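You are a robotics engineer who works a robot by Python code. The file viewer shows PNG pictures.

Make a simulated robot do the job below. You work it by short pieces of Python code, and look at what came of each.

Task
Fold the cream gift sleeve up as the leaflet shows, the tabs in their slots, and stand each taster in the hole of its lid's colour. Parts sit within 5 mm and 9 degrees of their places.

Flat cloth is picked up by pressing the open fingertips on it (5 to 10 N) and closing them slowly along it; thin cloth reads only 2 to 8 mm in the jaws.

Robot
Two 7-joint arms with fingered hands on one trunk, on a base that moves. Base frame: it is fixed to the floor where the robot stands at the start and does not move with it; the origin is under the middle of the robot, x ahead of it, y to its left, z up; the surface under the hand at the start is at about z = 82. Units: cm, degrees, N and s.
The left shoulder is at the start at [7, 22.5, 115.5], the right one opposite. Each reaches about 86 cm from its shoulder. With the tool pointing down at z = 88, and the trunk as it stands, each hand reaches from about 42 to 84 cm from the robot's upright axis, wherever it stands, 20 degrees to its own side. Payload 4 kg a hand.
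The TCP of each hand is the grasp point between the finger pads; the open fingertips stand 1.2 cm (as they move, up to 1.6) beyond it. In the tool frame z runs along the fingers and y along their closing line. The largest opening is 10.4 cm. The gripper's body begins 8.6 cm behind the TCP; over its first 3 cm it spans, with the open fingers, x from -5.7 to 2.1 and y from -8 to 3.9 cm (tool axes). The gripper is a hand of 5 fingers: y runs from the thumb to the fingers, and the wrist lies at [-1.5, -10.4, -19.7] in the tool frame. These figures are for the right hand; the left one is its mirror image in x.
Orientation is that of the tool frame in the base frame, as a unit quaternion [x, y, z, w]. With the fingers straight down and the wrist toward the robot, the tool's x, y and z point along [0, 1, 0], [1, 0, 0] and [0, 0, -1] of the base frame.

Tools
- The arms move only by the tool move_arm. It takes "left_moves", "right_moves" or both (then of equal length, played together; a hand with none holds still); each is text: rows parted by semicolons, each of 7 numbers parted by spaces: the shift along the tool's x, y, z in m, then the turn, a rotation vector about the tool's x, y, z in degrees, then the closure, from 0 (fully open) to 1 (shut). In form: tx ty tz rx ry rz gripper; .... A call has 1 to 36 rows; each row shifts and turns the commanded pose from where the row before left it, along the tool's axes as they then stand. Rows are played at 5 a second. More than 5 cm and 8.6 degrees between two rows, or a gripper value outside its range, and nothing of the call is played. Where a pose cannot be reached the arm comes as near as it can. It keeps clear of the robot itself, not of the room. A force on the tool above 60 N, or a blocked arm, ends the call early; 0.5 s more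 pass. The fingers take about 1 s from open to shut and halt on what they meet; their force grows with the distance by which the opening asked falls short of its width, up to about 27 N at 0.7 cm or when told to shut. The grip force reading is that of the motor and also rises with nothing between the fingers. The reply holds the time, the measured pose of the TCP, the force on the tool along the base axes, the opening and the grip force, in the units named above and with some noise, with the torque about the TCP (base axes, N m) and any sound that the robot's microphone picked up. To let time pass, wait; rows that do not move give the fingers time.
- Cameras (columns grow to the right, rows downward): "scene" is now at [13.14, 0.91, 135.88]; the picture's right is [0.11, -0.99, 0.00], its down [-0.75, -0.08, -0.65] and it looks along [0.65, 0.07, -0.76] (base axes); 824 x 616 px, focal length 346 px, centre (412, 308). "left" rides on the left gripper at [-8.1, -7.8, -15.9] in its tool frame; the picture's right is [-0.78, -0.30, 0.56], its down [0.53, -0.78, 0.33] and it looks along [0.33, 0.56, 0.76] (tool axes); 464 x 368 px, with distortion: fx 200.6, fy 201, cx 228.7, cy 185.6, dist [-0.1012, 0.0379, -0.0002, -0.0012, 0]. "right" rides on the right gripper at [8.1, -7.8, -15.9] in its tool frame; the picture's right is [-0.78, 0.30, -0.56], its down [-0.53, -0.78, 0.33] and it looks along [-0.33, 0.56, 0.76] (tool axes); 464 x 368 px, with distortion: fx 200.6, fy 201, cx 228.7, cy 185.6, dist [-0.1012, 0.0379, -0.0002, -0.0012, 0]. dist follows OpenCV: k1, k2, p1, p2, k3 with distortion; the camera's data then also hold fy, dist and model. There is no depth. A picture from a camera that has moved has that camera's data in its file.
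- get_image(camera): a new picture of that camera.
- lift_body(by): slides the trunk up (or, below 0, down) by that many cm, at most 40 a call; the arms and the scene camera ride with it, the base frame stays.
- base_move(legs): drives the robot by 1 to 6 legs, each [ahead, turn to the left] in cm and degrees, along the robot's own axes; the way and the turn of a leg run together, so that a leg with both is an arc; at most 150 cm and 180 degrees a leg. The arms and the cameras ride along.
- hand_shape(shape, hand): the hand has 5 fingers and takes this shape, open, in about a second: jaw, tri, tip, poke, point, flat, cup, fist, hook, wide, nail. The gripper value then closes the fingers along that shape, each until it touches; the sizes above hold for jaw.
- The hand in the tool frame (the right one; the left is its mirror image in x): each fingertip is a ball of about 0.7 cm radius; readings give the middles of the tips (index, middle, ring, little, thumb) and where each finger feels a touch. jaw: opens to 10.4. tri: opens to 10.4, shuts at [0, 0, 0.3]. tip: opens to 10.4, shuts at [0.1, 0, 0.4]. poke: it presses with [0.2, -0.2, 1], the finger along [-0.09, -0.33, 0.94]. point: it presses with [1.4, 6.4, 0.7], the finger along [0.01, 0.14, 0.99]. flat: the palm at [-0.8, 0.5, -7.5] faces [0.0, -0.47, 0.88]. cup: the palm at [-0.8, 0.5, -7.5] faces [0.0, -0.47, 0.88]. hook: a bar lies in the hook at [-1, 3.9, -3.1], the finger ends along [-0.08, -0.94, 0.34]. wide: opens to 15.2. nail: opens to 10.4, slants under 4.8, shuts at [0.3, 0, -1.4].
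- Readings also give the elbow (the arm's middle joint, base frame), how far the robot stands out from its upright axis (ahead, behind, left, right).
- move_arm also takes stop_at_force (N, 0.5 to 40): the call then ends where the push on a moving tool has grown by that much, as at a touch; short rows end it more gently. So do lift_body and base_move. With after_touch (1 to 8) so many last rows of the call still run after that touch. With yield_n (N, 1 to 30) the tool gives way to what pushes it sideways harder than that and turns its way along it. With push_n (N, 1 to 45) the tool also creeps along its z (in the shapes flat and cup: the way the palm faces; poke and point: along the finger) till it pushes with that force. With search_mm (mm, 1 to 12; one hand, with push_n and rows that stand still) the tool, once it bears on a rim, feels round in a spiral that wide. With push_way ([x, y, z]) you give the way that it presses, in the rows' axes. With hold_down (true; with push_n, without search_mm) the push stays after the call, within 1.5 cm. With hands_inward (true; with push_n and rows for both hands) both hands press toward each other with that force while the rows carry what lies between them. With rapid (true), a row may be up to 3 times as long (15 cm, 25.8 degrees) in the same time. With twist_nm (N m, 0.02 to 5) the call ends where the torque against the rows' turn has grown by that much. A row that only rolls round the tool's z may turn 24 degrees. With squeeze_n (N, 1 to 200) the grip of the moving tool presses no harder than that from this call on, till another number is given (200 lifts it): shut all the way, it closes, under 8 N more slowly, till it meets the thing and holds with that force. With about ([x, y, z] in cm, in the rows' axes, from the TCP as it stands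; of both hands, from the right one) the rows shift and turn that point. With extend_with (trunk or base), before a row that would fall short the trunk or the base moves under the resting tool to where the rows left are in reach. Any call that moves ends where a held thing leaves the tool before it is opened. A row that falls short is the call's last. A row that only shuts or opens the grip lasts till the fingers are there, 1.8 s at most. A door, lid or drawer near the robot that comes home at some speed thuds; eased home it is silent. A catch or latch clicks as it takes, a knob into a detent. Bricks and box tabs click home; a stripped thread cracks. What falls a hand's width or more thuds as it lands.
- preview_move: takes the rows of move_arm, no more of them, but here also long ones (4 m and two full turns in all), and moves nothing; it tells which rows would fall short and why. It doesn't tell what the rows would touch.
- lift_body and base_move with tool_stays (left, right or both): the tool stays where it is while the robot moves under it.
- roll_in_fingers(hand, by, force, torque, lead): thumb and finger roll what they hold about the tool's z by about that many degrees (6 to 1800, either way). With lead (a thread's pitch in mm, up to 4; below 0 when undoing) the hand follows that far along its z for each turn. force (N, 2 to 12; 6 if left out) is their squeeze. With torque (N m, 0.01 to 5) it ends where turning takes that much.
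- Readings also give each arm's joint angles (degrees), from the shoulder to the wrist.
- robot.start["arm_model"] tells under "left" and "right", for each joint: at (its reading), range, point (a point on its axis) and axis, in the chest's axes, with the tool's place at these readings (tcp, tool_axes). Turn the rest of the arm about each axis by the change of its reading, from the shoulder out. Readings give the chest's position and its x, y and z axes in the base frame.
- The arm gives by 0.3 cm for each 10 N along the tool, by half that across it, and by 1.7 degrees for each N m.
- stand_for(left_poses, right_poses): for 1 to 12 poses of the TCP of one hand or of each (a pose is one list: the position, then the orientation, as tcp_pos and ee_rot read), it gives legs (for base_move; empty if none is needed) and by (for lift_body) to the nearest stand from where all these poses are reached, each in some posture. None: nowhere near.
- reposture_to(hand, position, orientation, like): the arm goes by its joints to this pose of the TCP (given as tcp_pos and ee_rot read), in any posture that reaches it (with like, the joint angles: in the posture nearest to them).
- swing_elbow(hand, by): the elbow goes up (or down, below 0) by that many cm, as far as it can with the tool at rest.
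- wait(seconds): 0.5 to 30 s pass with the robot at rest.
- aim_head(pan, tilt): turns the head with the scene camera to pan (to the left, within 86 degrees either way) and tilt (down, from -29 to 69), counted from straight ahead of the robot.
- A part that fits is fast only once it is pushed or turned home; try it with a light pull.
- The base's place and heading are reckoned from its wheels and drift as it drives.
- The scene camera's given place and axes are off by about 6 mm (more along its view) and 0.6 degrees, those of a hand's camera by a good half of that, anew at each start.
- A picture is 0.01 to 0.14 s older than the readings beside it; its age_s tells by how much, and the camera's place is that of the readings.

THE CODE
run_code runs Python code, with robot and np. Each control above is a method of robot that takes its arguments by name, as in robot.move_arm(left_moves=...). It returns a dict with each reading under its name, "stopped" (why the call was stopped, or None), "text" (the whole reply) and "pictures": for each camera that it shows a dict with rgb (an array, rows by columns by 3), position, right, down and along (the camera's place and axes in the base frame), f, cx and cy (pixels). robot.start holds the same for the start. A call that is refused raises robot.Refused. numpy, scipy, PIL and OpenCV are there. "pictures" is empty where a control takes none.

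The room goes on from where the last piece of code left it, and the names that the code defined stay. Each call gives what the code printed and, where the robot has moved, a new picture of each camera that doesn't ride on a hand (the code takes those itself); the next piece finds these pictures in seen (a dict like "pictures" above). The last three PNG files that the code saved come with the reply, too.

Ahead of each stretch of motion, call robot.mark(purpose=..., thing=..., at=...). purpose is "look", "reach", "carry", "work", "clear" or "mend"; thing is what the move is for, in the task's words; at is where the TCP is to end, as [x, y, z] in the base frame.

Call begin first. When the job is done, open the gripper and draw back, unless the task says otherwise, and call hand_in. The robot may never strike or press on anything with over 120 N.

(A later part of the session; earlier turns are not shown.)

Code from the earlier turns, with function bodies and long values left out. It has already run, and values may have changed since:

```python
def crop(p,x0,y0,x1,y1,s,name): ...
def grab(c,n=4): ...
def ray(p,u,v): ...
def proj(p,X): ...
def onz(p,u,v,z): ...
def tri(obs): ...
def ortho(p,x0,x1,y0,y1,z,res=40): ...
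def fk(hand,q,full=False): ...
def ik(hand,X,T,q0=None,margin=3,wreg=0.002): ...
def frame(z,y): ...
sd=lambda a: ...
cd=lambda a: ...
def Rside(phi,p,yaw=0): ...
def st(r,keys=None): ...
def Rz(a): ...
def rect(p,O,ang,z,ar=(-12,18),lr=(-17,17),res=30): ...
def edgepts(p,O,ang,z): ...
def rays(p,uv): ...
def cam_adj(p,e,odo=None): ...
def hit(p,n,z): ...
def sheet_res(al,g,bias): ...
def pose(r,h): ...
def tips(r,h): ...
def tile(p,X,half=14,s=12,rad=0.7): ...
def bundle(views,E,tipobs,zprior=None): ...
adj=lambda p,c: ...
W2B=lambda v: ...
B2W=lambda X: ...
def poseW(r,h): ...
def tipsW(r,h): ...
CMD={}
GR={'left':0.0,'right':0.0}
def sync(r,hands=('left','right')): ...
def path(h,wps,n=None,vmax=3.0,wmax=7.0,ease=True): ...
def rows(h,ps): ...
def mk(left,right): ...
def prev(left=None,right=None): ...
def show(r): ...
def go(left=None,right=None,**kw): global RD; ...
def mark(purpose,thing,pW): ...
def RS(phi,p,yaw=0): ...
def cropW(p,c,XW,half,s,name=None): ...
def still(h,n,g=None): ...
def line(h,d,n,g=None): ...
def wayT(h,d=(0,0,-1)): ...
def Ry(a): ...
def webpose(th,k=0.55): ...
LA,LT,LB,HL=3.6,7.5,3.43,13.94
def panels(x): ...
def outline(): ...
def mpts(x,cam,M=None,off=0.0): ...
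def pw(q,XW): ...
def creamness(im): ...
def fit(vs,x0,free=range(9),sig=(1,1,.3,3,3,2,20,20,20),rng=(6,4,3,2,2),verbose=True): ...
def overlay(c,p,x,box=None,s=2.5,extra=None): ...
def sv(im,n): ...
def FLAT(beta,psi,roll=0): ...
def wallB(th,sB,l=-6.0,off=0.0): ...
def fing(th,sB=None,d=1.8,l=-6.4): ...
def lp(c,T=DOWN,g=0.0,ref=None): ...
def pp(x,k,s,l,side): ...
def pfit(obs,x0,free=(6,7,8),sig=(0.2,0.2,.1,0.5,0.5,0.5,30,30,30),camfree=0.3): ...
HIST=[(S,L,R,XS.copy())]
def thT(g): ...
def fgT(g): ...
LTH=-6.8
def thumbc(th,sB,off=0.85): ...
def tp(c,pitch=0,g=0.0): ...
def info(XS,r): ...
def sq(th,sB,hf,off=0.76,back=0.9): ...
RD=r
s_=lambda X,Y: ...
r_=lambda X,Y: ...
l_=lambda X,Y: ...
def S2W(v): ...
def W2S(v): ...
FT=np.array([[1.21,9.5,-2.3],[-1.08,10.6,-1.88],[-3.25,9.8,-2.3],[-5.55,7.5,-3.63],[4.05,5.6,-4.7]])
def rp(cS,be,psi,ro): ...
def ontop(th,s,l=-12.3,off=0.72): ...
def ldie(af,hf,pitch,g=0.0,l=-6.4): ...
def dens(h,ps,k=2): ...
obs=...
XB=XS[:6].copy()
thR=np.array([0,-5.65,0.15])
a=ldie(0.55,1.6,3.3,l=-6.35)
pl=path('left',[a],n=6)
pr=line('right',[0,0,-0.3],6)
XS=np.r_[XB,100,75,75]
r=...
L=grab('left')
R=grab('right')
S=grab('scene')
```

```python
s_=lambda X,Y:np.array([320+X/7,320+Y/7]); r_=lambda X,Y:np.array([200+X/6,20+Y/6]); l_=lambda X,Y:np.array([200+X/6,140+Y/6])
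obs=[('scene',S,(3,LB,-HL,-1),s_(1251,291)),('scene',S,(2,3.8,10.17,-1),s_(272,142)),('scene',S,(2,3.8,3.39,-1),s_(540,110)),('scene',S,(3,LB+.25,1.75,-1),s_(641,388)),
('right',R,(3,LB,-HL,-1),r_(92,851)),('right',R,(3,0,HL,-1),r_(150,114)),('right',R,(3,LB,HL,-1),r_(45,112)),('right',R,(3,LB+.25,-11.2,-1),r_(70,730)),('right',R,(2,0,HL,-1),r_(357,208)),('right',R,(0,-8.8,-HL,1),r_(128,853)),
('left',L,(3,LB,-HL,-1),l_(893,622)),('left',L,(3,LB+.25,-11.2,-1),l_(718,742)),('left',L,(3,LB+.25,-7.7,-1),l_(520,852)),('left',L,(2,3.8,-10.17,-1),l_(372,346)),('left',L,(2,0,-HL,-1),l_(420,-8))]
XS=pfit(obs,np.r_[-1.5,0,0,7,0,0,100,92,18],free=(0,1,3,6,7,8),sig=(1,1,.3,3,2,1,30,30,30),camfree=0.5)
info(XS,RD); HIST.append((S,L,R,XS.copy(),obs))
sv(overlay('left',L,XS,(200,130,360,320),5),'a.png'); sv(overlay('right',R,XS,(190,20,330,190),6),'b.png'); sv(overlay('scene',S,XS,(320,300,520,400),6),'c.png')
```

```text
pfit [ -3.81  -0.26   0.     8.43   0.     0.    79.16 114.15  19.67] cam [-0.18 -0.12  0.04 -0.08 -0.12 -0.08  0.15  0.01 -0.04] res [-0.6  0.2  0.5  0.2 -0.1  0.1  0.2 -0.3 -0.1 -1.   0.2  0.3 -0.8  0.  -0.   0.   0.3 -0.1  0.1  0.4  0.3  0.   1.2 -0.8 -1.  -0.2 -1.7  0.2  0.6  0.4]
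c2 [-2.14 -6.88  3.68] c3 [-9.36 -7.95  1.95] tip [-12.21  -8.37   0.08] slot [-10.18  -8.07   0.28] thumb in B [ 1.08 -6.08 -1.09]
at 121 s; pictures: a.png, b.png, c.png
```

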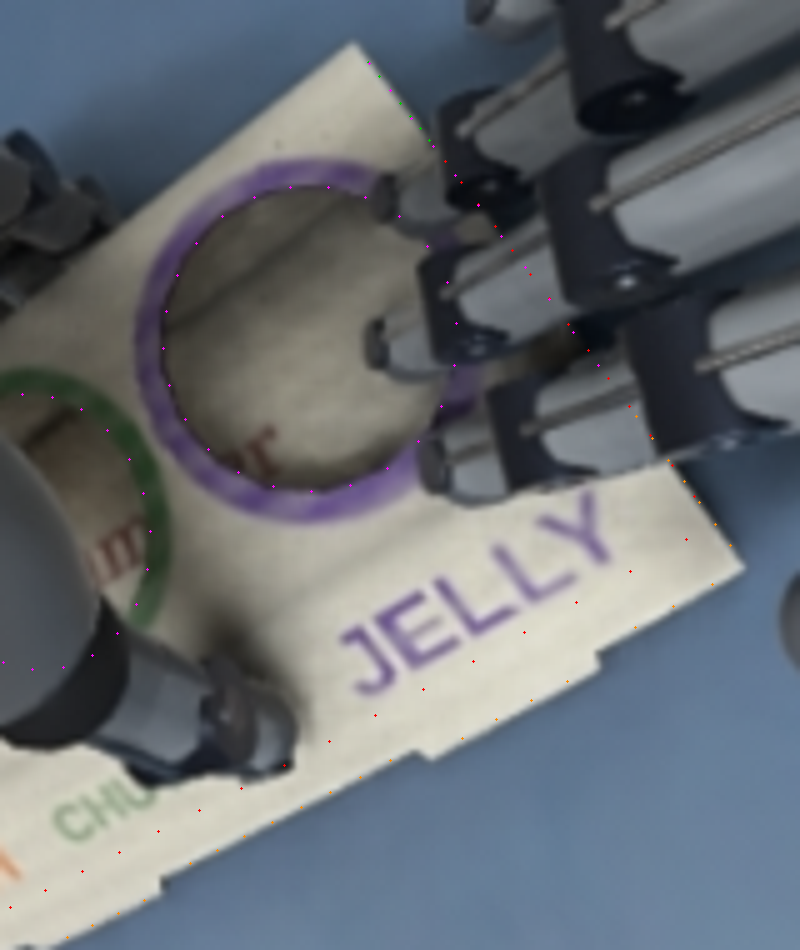

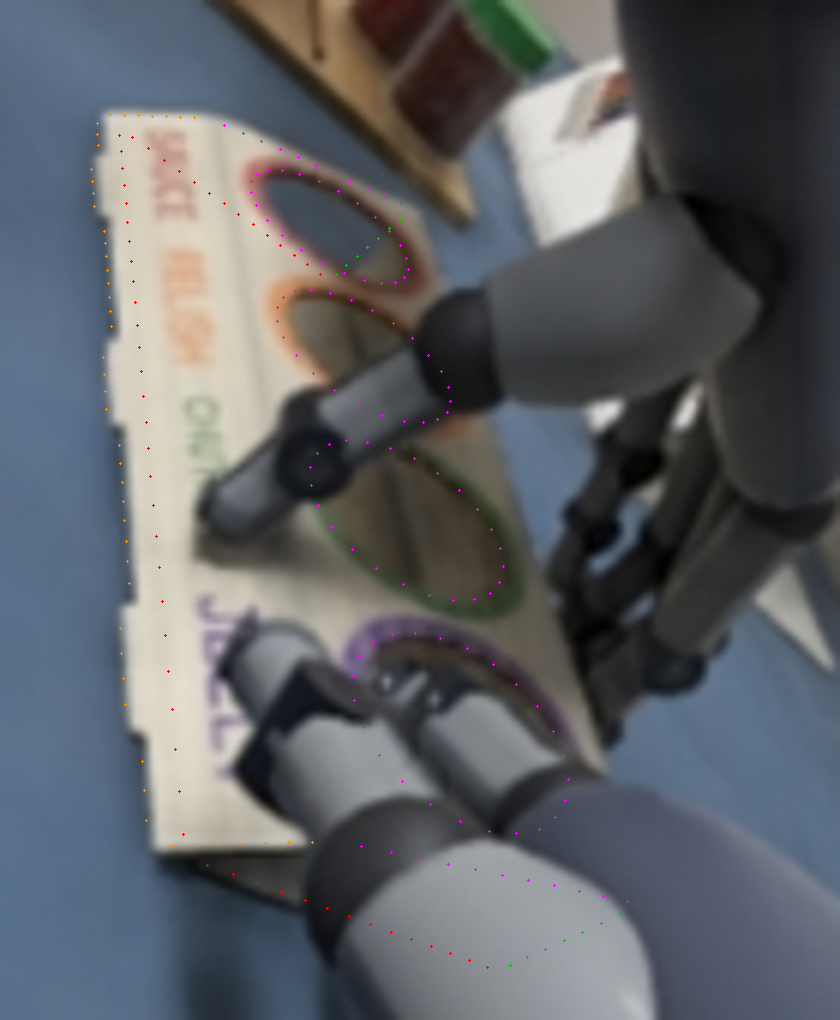

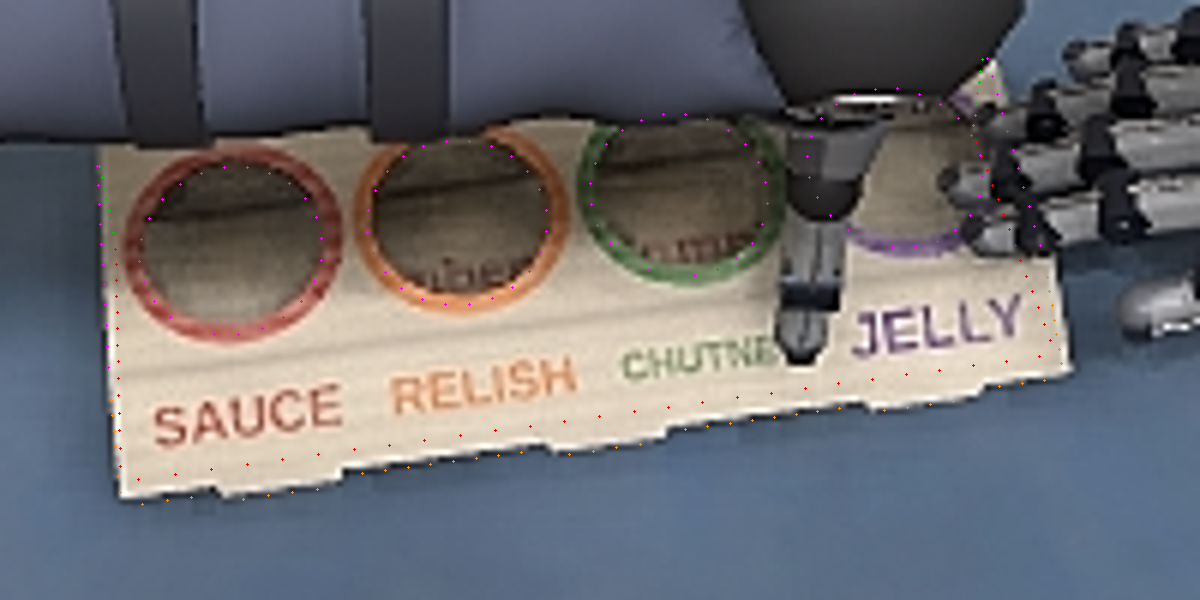

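```python
XB=np.array([-3.14,-0.15,0,8.43,0,0])
print(W2S(tipsW(RD,'left')),W2S(tipsW(RD,'right')))
TL=CMD['left'][1]; TR=CMD['right'][1]; sync(RD)
def rpi(cS,be,psi,ro):
    T=Rz(XB[3])@FLAT(be,psi,ro); return (S2W(cS)-T@FT[0],T,0)
b=rpi([-7.1,-12.0,5.0],22,22,-9); print(W2S(b[0]+FT@b[1].T).round(1).tolist())
a=ldie(1.3,1.65,3.3,l=-6.35); print('thumb',W2S(a[0]+a[1]@thR))
GR['left']=0.0
pl=path('left',[a],n=5); pl+=[pl[-1]]*3; pr=still('right',2)+path('right',[b],n=6)
mark('mend','top of the gift sleeve',b[0])
r=go(pl,pr); print(W2S(tipsW(r,'left')),W2S(tipsW(r,'right')))
L=grab('left');R=grab('right');S=grab('scene'); XS=np.r_[XB,90,85,62]
sv(overlay('left',L,XS,(200,130,360,320),5),'a.png'); sv(overlay('right',R,XS,(190,20,330,190),6),'b.png'); sv(overlay('scene',S,XS,(320,300,520,400),6),'c.png')
```

```text
[[ 1.39 -7.37  1.53]
 [ 1.51 -5.72  1.6 ]
 [ 1.69 -4.02  1.91]
 [ 1.79 -2.46  3.51]
 [-8.8  -6.09  2.28]] [[ -7.44 -11.87   3.76]
 [ -5.16 -11.99   3.09]
 [ -3.38 -13.4    3.76]
 [ -2.05 -16.54   4.8 ]
 [-11.72 -14.82   5.45]]
[[-7.1, -12.0, 5.0], [-4.5, -11.7, 5.0], [-2.8, -13.1, 5.7], [-1.6, -16.1, 7.1], [-11.4, -14.9, 6.6]]
thumb [-10.2   -6.6    2.51]
left W [-6.59 -7.4   2.29] err [ 0.08 -0.05 -0.05] rot [-0.   0.1  0.2] F [0.81 0.28 0.1 ] Tq [-0.03  0.02  0.  ] w 9.66 g 0.0
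    j [72.9, 5.9, -90.5, 93.0, 39.6, -92.2, 95.7] tips [[-0.68, -7.08, 1.7], [-0.9, -5.43, 1.49], [-12.3, -8.29, 2.43]]
right W [ -8.22 -22.44   1.65] err [ 0.16 -0.01 -0.3 ] rot [-0.5  0.6 -0.2] F [-0.61 -0.65 -0.6 ] Tq [ 0.02 -0.02  0.02] w 0.0 g 0.1
    j [58.7, 63.8, -73.6, 102.3, 104.8, -47.9, -59.2] tips [[-8.17, -12.93, 4.7], [-5.77, -12.33, 4.66], [-11.93, -16.57, 6.23]]
stopped None t 123.4 chest z 115.59 {"left joints allow a turn about the tool's z of": [170.0, -80.0], "right joints allow a turn about the tool's z of": [140.0, -150.0]}
[[  1.42  -7.21   1.7 ]
 [  1.44  -5.55   1.49]
 [  1.43  -3.8    1.92]
 [  1.36  -2.37   3.94]
 [-10.25  -6.71   2.43]] [[ -6.84 -11.91   4.7 ]
 [ -4.39 -11.67   4.66]
 [ -2.56 -13.31   5.29]
 [ -1.35 -16.13   6.68]
 [-11.11 -14.95   6.23]]
at 125 s; pictures: scene, a.png, b.png, c.png
```

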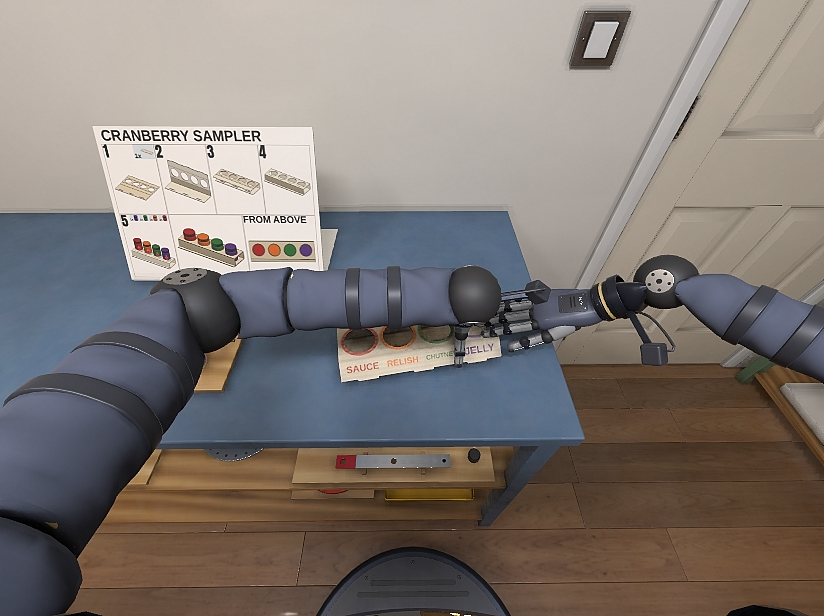

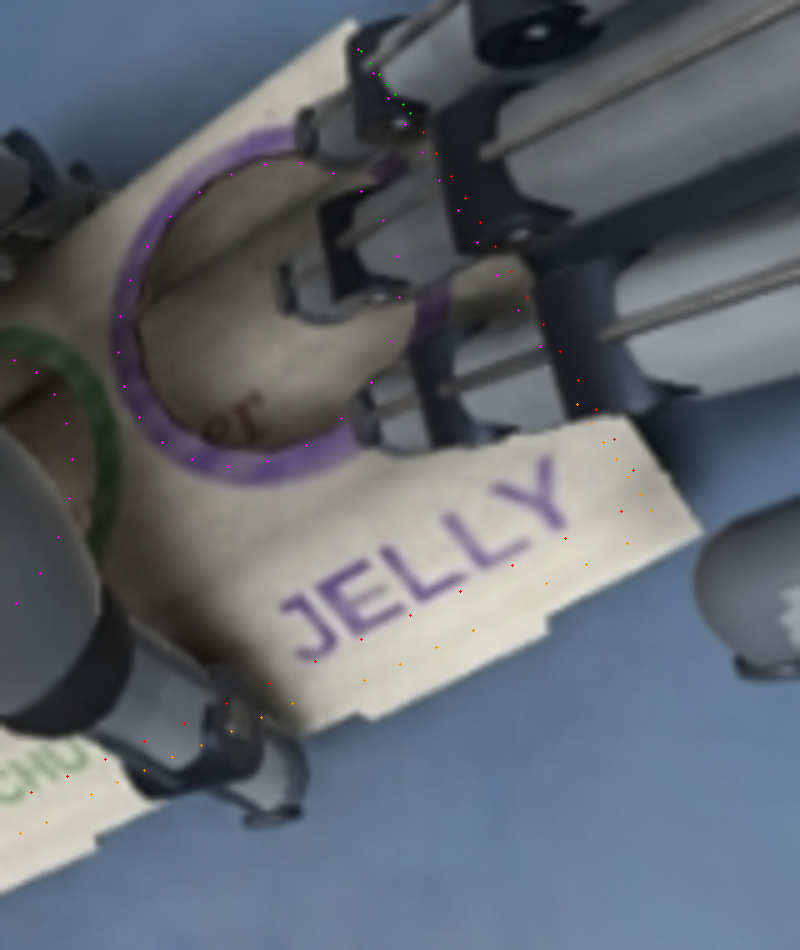

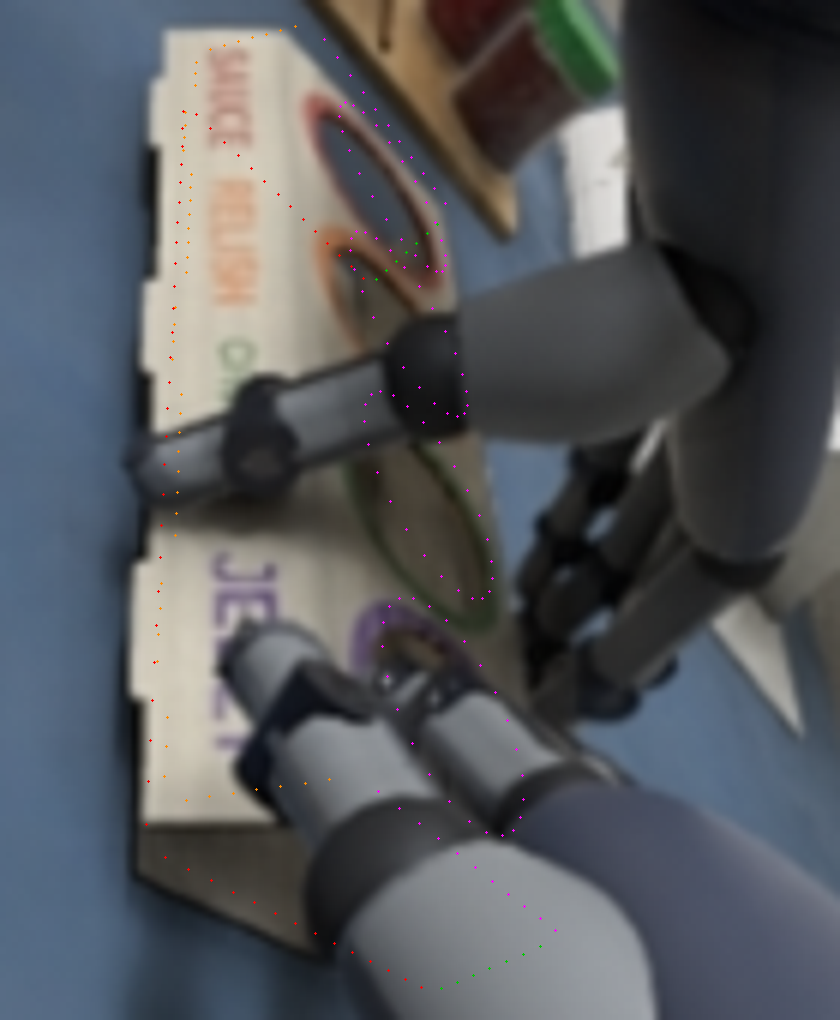

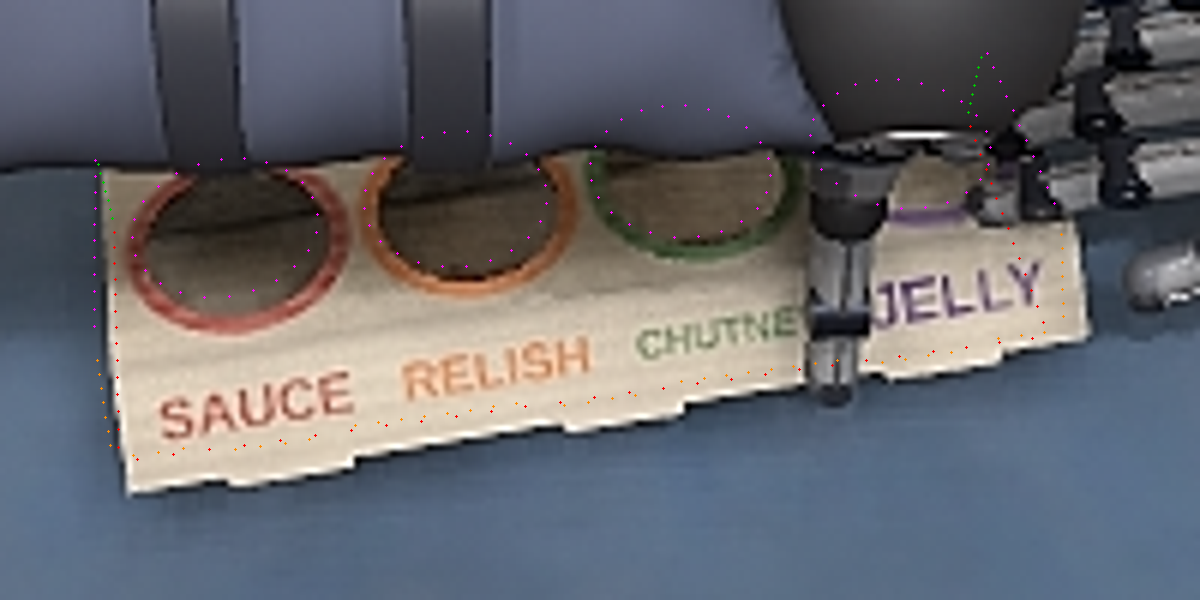

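```python
s_=lambda X,Y:np.array([320+X/6,300+Y/6]); r_=lambda X,Y:np.array([190+X/6,20+Y/6]); l_=lambda X,Y:np.array([200+X/5,130+Y/5])
obs=[('scene',S,(3,LB,-HL,-1),s_(1089,337)),('scene',S,(3,LB,HL,-1),s_(127,493)),('scene',S,(2,3.8,10.17,-1),s_(238,243)),('scene',S,(3,LB+.25,1.75,-1),s_(566,434)),
('right',R,(3,LB,-HL,-1),r_(141,823)),('right',R,(3,0,HL,-1),r_(283,29)),('right',R,(3,LB,HL,-1),r_(164,29)),('right',R,(3,LB+.25,-11.2,-1),r_(131,696)),('right',R,(2,0,HL,-1),r_(440,200)),('right',R,(0,-8.8,-HL,1),r_(137,873)),
('left',L,(3,LB,-HL,-1),l_(701,531)),('left',L,(3,LB+.25,-11.2,-1),l_(548,633)),('left',L,(3,LB+.25,-7.7,-1),l_(375,720)),('left',L,(2,3.8,-10.17,-1),l_(278,302)),('left',L,(2,0,-HL,-1),l_(352,17))]
XS=pfit(obs,np.r_[-3.5,0,0,9,0,0,85,95,40],free=(0,1,3,6,7,8),sig=(1,1,.3,3,2,1,30,30,30),camfree=0.5)
info(XS,RD); HIST.append((S,L,R,XS.copy(),obs))
print([l for l in RD['text'].split('\n') if 'touch' in l])
```

```text
pfit [-3.63 -0.48  0.   10.19  0.    0.   85.9  93.19 45.99] cam [-0.06  0.01 -0.04 -0.01  0.07 -0.12 -0.01  0.17 -0.08] res [-0.7  0.2  1.   0.1  0.2  0.2 -0.4 -0.3  0.1 -0.4 -0.4 -0.5 -0.2  0.3  0.   0.4  0.2  0.9  0.3 -0.9  1.2  0.7  1.4 -0.9 -1.   0.1 -1.8 -0.3 -0.1  0.3]
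c2 [-2.17 -7.12  3.73] c3 [-9.55 -8.45  3.85] tip [-11.93  -8.88   1.42] slot [-9.76 -8.49  0.28] thumb in B [ 2.89 -6.16 -0.89]
[]
at 125 s; pictures: none, as the robot has not moved
```

```python
XB=np.array([-3.37,-0.45,0,10.19,0,0])
T2=Rz(1.7)@CMD['left'][1]
pl=[(CMD['left'][0]+S2W([0.15,0,0])-S2W([0,0,0]),T2,0.19)]*1+[(CMD['left'][0]+S2W([0.35,0,0])-S2W([0,0,0]),T2,0.19)]*5
mark('work','tabs of the gift sleeve',pl[-1][0])
r=go(left=pl,squeeze_n=12); print(W2S(tipsW(r,'left')),W2S(tipsW(r,'right')))
def pics():
    global L,R,S
    L=grab('left');R=grab('right');S=grab('scene')
    crop(L,200,130,360,320,5,'a.png'); crop(R,190,20,330,190,6,'b.png'); crop(S,320,300,520,400,6,'c.png')
pics()
```

```text
left W [-6.38 -7.34  2.3 ] err [-0.05 -0.06 -0.04] rot [ 0.   0.3 -0.2] F [ 0.26 -0.18  0.2 ] Tq [ 0.03  0.04 -0.02] w 8.2 g 3.1
    j [72.9, 5.5, -90.1, 92.0, 39.7, -92.9, 96.3] tips [[-1.83, -7.15, 1.61], [-1.69, -5.44, 1.59], [-11.19, -8.25, 2.29]]
right W [ -8.21 -22.44   1.64] err [ 0.17 -0.01 -0.31] rot [-0.5  0.7 -0.2] F [ 0.55 -1.31 -0.6 ] Tq [ 0.01  0.02 -0.04] w 0.0 g 0.0
    j [58.7, 63.8, -73.6, 102.3, 104.8, -47.9, -59.1] tips [[-8.15, -12.94, 4.69], [-5.76, -12.34, 4.65], [-11.92, -16.57, 6.23]]
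stopped None t 126.9 chest z 115.59 {'left_mean force': [0.03, 0.23, 0.36], 'left_touch': [[-0.63, 4.16, 0.36], None, [2.87, 4.0, 0.01], [4.18, 3.87, -1.69], [0.01, -4.36, 0.44]], 'right_mean force': [0.31, -0.04, -0.22], "left joints allow a turn about the tool's z of": [170.0, -80.0]}
[[ 0.33 -6.87  1.61]
 [ 0.77 -5.21  1.59]
 [ 0.44 -3.51  2.03]
 [ 0.54 -1.92  3.4 ]
 [-9.07 -6.29  2.29]] [[ -6.91 -11.44   4.69]
 [ -4.45 -11.28   4.65]
 [ -2.66 -12.92   5.33]
 [ -1.55 -15.84   6.66]
 [-11.26 -14.36   6.23]]
at 127 s; pictures: scene, a.png, b.png, c.png
```

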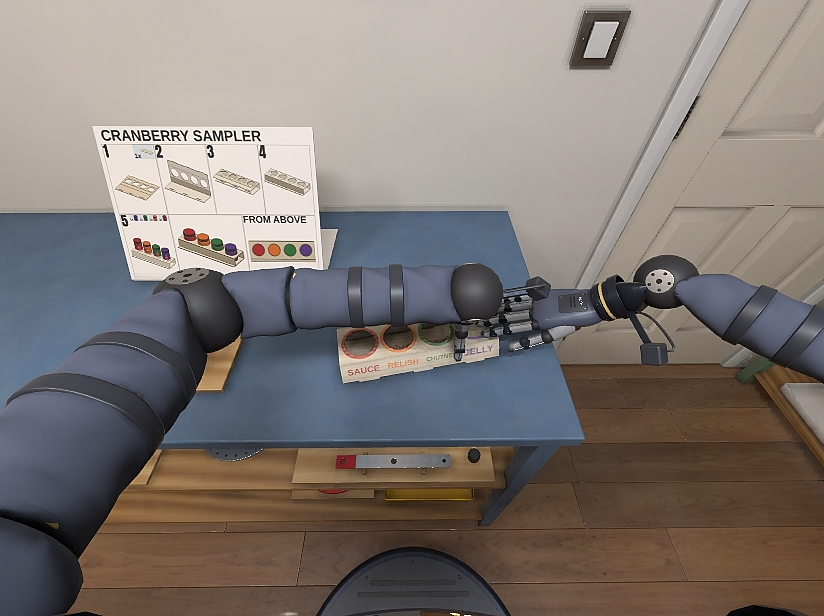

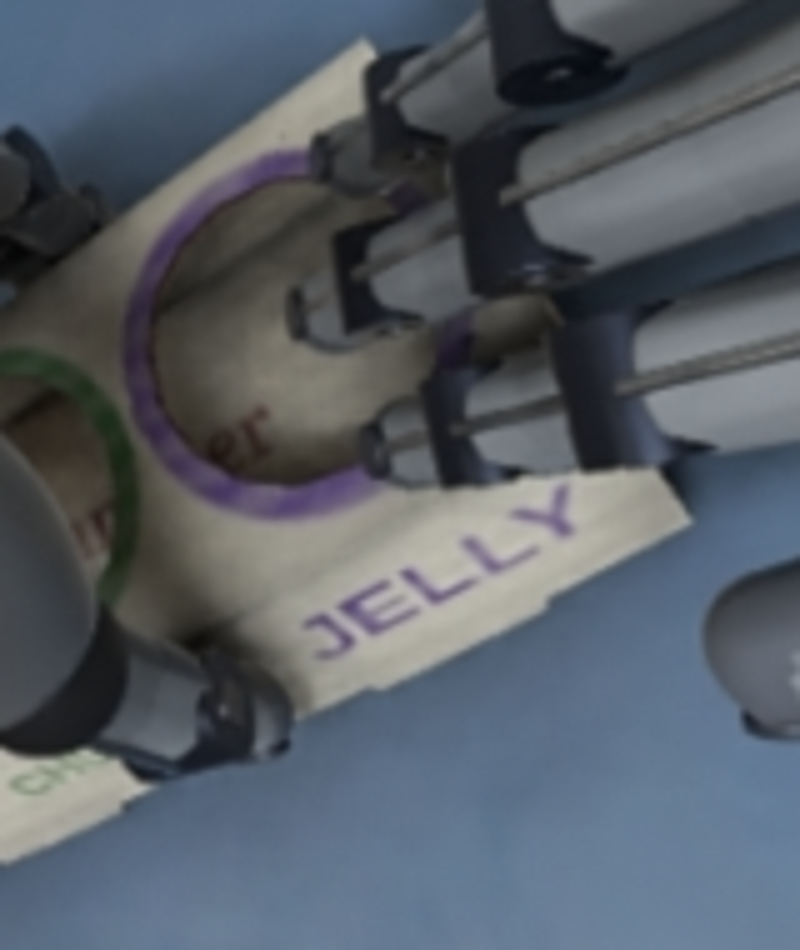

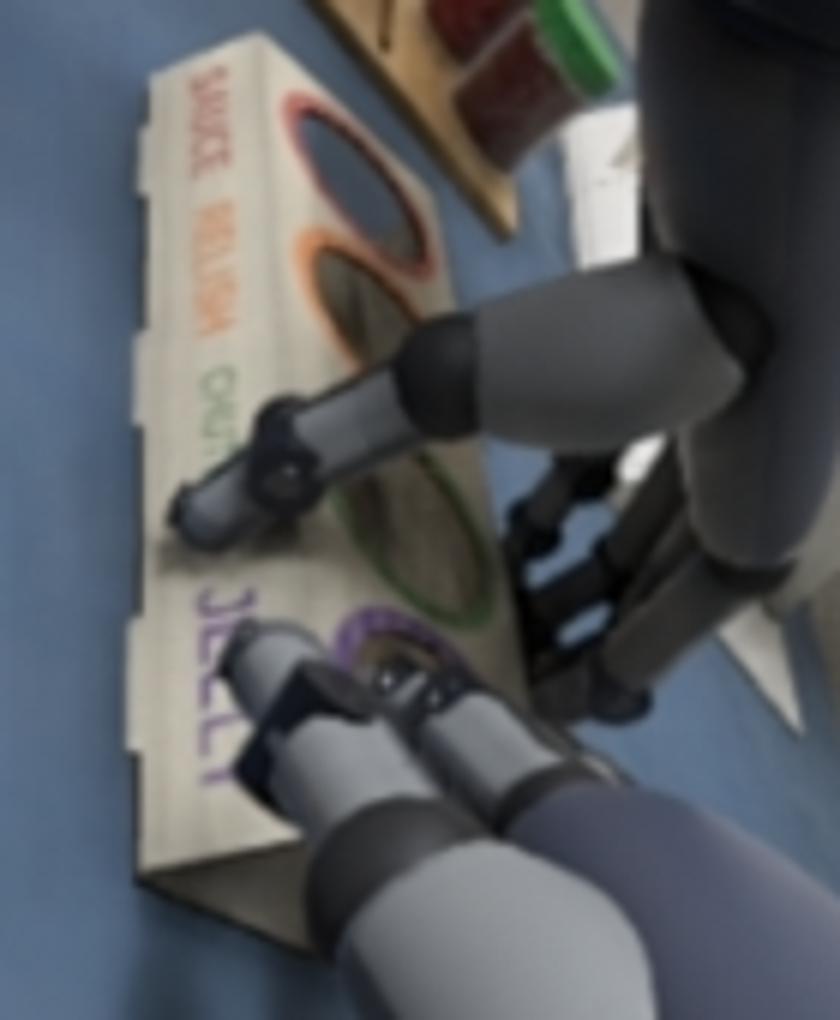

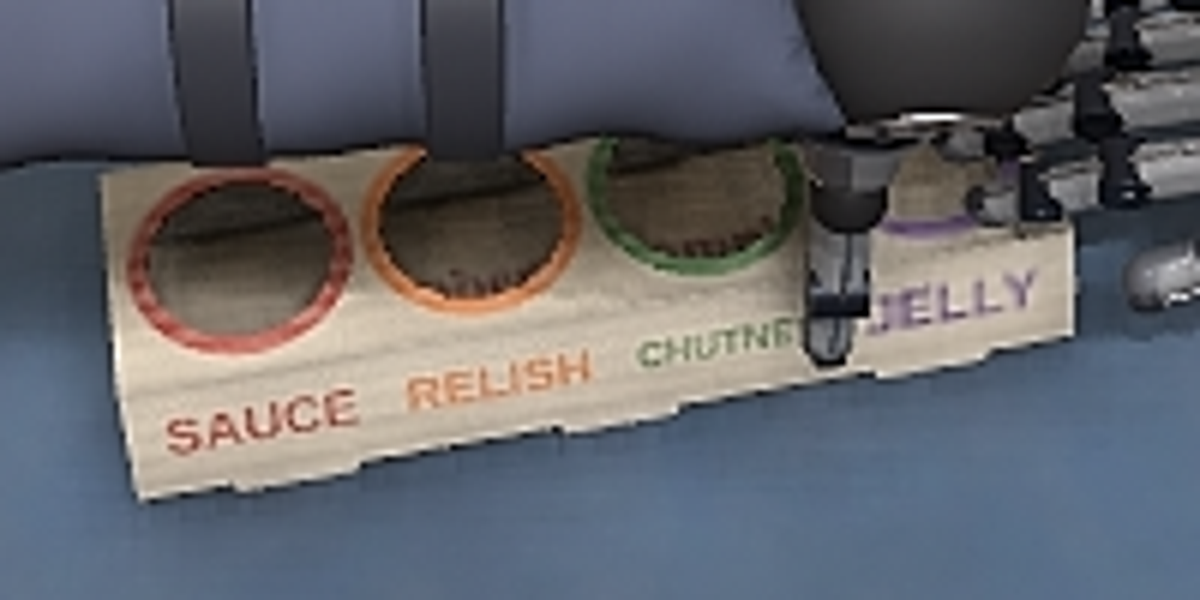

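```python
obs=[('scene',S,(3,LB,-HL,-1),s_(1076,333)),('scene',S,(3,LB,HL,-1),s_(138,499)),('scene',S,(2,3.8,10.17,-1),s_(240,259)),('scene',S,(3,LB+.25,1.75,-1),s_(563,436)),('scene',S,(2,0,HL,-1),s_(101,175)),
('right',R,(3,LB,-HL,-1),r_(138,870)),('right',R,(3,0,HL,-1),r_(261,33)),('right',R,(3,LB,HL,-1),r_(150,75)),('right',R,(3,LB+.25,-11.2,-1),r_(126,749)),('right',R,(2,0,HL,-1),r_(430,197)),('right',R,(0,-8.8,-HL,1),r_(142,874)),
('left',L,(3,LB,-HL,-1),l_(692,521)),('left',L,(3,LB+.25,-11.2,-1),l_(548,607)),('left',L,(3,LB+.25,-7.7,-1),l_(381,690)),('left',L,(2,3.8,-10.17,-1),l_(290,331)),('left',L,(2,0,-HL,-1),l_(366,37))]
XS=pfit(obs,np.r_[-3.5,-0.4,0,10,0,0,90,93,60],free=(0,1,3,6,7,8),sig=(1,1,.3,3,2,1,30,30,30),camfree=0.5)
info(XS,RD); HIST.append((S,L,R,XS.copy(),obs))
XB=XS[:6].copy(); print('tab',W2S(pp(XS,3,LB+.25,LTH,0)),'c3',W2S(pp(XS,3,0,LTH,0)),W2S(tipsW(RD,'left')))
```

```text
pfit [-3.73 -0.41  0.   10.98  0.    0.   88.08 94.48 61.29] cam [-0.06 -0.02  0.04  0.1   0.11 -0.12 -0.05  0.11  0.04] res [-1.   0.3  0.5  0.1  0.2  0.1 -0.2 -0.6  0.2  0.1 -0.1 -0.5 -0.6 -0.3 -0.   0.3  0.2  0.3  0.4  0.   0.1 -0.1  0.5  0.2  0.6 -0.3 -0.5  0.2 -0.7 -0.5  0.1
  0.3]
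c2 [-2.31 -7.06  3.74] c3 [-9.67 -8.49  3.4 ] tip [-11.15  -8.77   0.32] slot [-9.75 -8.5   0.28] thumb in B [ 1.63 -6.28 -0.81]
tab [-8.99 -6.8   0.1 ] c3 [-7.37 -6.8   3.4 ] [[ 0.58 -6.98  1.61]
 [ 1.04 -5.33  1.59]
 [ 0.73 -3.63  2.03]
 [ 0.86 -2.04  3.4 ]
 [-8.82 -6.28  2.29]]
at 127 s; pictures: none, as the robot has not moved
```

```python
p0,T0=CMD['left']; fg=p0+T0@np.array([0.25,4.8,0.45])
def pitched(dp,dz,g,da=0):
    Rr=Rz(XB[3])@Ry(dp)@Rz(-XB[3]); return (fg+Rr@(p0-fg)+[0,0,dz]+Rz(XB[3])@[da,0,0],Rr@T0,g)
pl=[pitched(0.7,0.15,0.19),pitched(1.4,0.3,0.19),pitched(2.1,0.42,0.19)]; pl+=[pl[-1]]*2
mark('mend','tabs of the gift sleeve',pl[-1][0])
r=go(left=pl); print(W2S(tipsW(r,'left')),W2S(tipsW(r,'right')))
pics()
```

```text
left W [-6.24 -7.33  2.96] err [ 0.06 -0.05  0.03] rot [-0.  -0.2 -0.1] F [-0.52 -0.37 -0.2 ] Tq [0.01 0.01 0.  ] w 8.52 g 2.9
    j [73.3, 5.7, -88.7, 91.5, 41.6, -92.9, 95.0] tips [[-1.71, -7.14, 2.14], [-1.52, -5.35, 2.19], [-11.08, -8.06, 3.1]]
right W [ -8.23 -22.46   1.64] err [ 0.16 -0.03 -0.31] rot [-0.4  0.7 -0.2] F [0.21 0.36 0.9 ] Tq [0.03 0.02 0.  ] w 0.0 g 0.2
    j [58.6, 63.8, -73.6, 102.3, 104.9, -47.8, -59.2] tips [[-8.18, -13.04, 4.83], [-5.78, -12.36, 4.67], [-11.93, -16.6, 6.24]]
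stopped None t 128.4 chest z 115.59 {'left_mean force': [-0.17, -0.28, -0.54], 'left_touch': [[-0.66, 3.96, 0.4], None, None, [4.31, 3.91, -1.61], [0.13, -4.12, 0.6]], 'right_mean force': [-0.14, 0.31, 0.45], 'right_touch': [[1.19, 9.63, -1.73], None, None, None, None], "left joints allow a turn about the tool's z of": [170.0, -80.0]}
[[ 0.7  -6.99  2.14]
 [ 1.22 -5.27  2.19]
 [ 0.86 -3.64  2.55]
 [ 0.92 -2.19  3.97]
 [-8.67 -6.11  3.1 ]] [[ -6.78 -11.55   4.83]
 [ -4.29 -11.34   4.67]
 [ -2.51 -13.01   5.35]
 [ -1.45 -15.94   6.67]
 [-11.14 -14.33   6.24]]
at 128 s; pictures: scene, a.png, b.png, c.png
```

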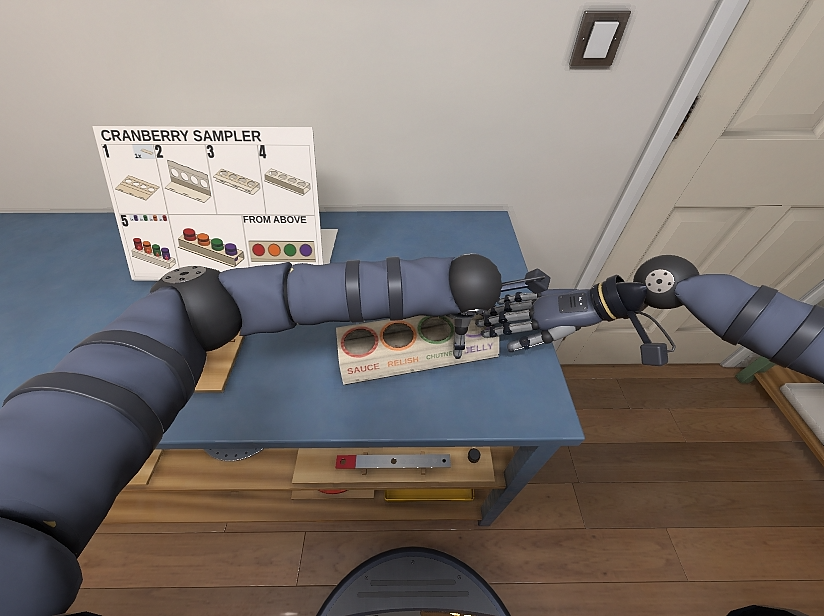

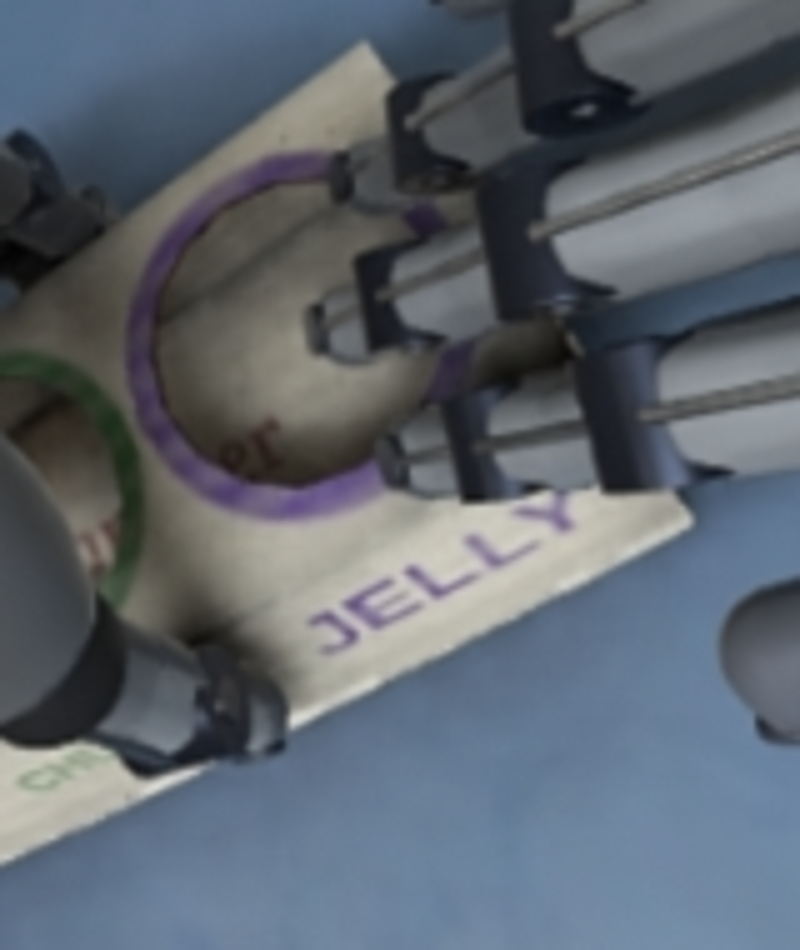

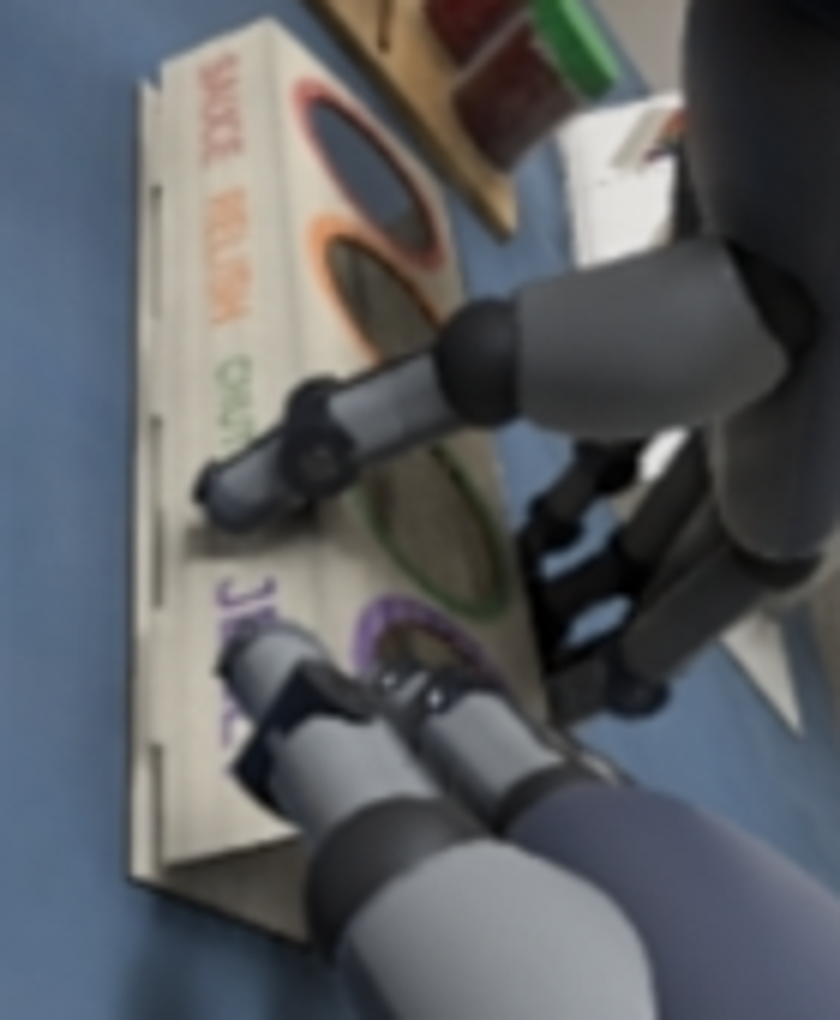

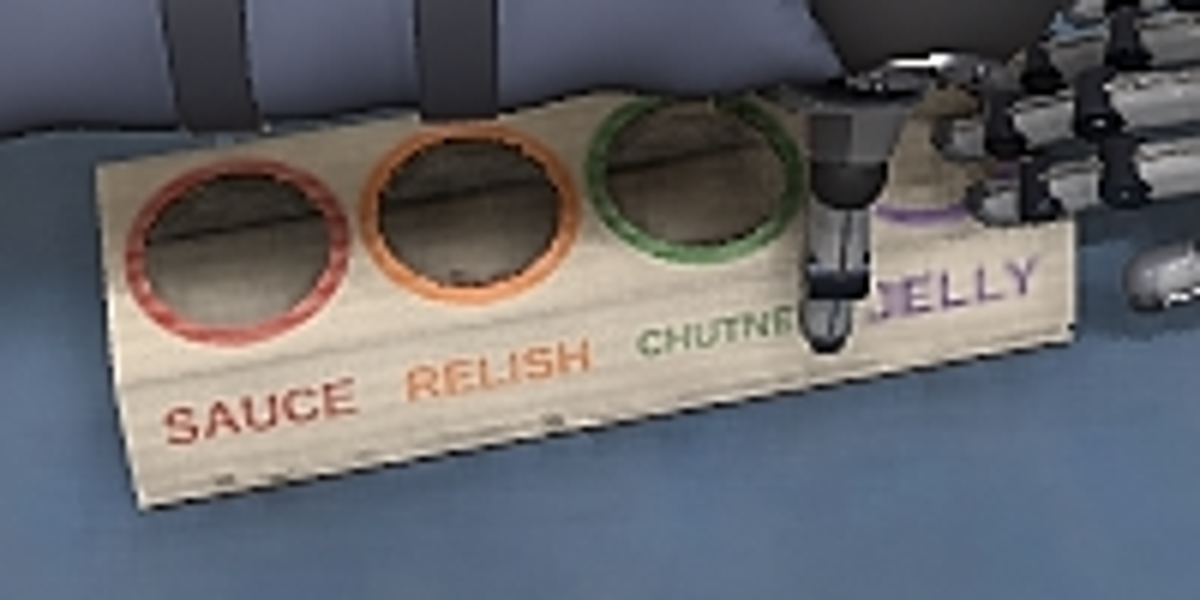

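```python
pl=[pitched(2.1,0.42,0.24)]*3+[pitched(1.0,0.25,0.24),pitched(0,0.05,0.24),pitched(-1.2,-0.1,0.24),pitched(-2.4,-0.15,0.24)]; pl+=[pl[-1]]*2
mark('work','tabs of the gift sleeve',pl[-1][0])
r=go(left=pl,squeeze_n=16); print(W2S(tipsW(r,'left')),W2S(tipsW(r,'right')))
print([l for l in r['text'].split('\n') if not any(l.startswith(k) for k in ['left','right','time','trunk','robot','stands','chest','head'])])
pics()
```

```text
left W [-6.32 -7.29  2.16] err [0.03 0.   0.17] rot [-0.1  0.3 -0.1] F [-0.16  0.15  3.7 ] Tq [-0.06  0.17 -0.03] w 8.15 g 9.1
    j [72.6, 5.2, -91.2, 92.9, 37.0, -93.5, 97.8] tips [[-2.0, -7.18, 1.58], [-1.85, -5.29, 1.65], [-11.07, -8.1, 1.99]]
right W [ -8.24 -22.43   1.66] err [ 0.15 -0.   -0.29] rot [-0.4  0.5 -0.1] F [ 0.45 -0.97  0.4 ] Tq [0.05 0.07 0.  ] w 0.0 g 0.0
    j [58.7, 63.8, -73.6, 102.3, 104.8, -47.9, -59.1] tips [[-8.29, -12.95, 4.76], [-5.81, -12.33, 4.69], [-11.97, -16.58, 6.24]]
stopped None t 130.7 chest z 115.59 {'left_mean force': [-0.21, 0.87, 2.93], 'left_touch': [[-0.79, 4.04, -1.52], None, None, [4.19, 3.66, -1.55], [0.02, -4.32, 0.35]], 'right_mean force': [0.15, -0.04, -0.22], "left joints allow a turn about the tool's z of": [180.0, -80.0], 'heard': 'click, click, click'}
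[[ 0.41 -6.98  1.58]
 [ 0.91 -5.15  1.65]
 [ 0.54 -3.51  2.01]
 [ 0.53 -2.11  3.34]
 [-8.67 -6.15  1.99]] [[ -6.87 -11.45   4.76]
 [ -4.32 -11.3    4.69]
 [ -2.54 -12.97   5.37]
 [ -1.47 -15.9    6.7 ]
 [-11.17 -14.31   6.24]]
['heard: click, click, click']
at 131 s; pictures: scene, a.png, b.png, c.png
```

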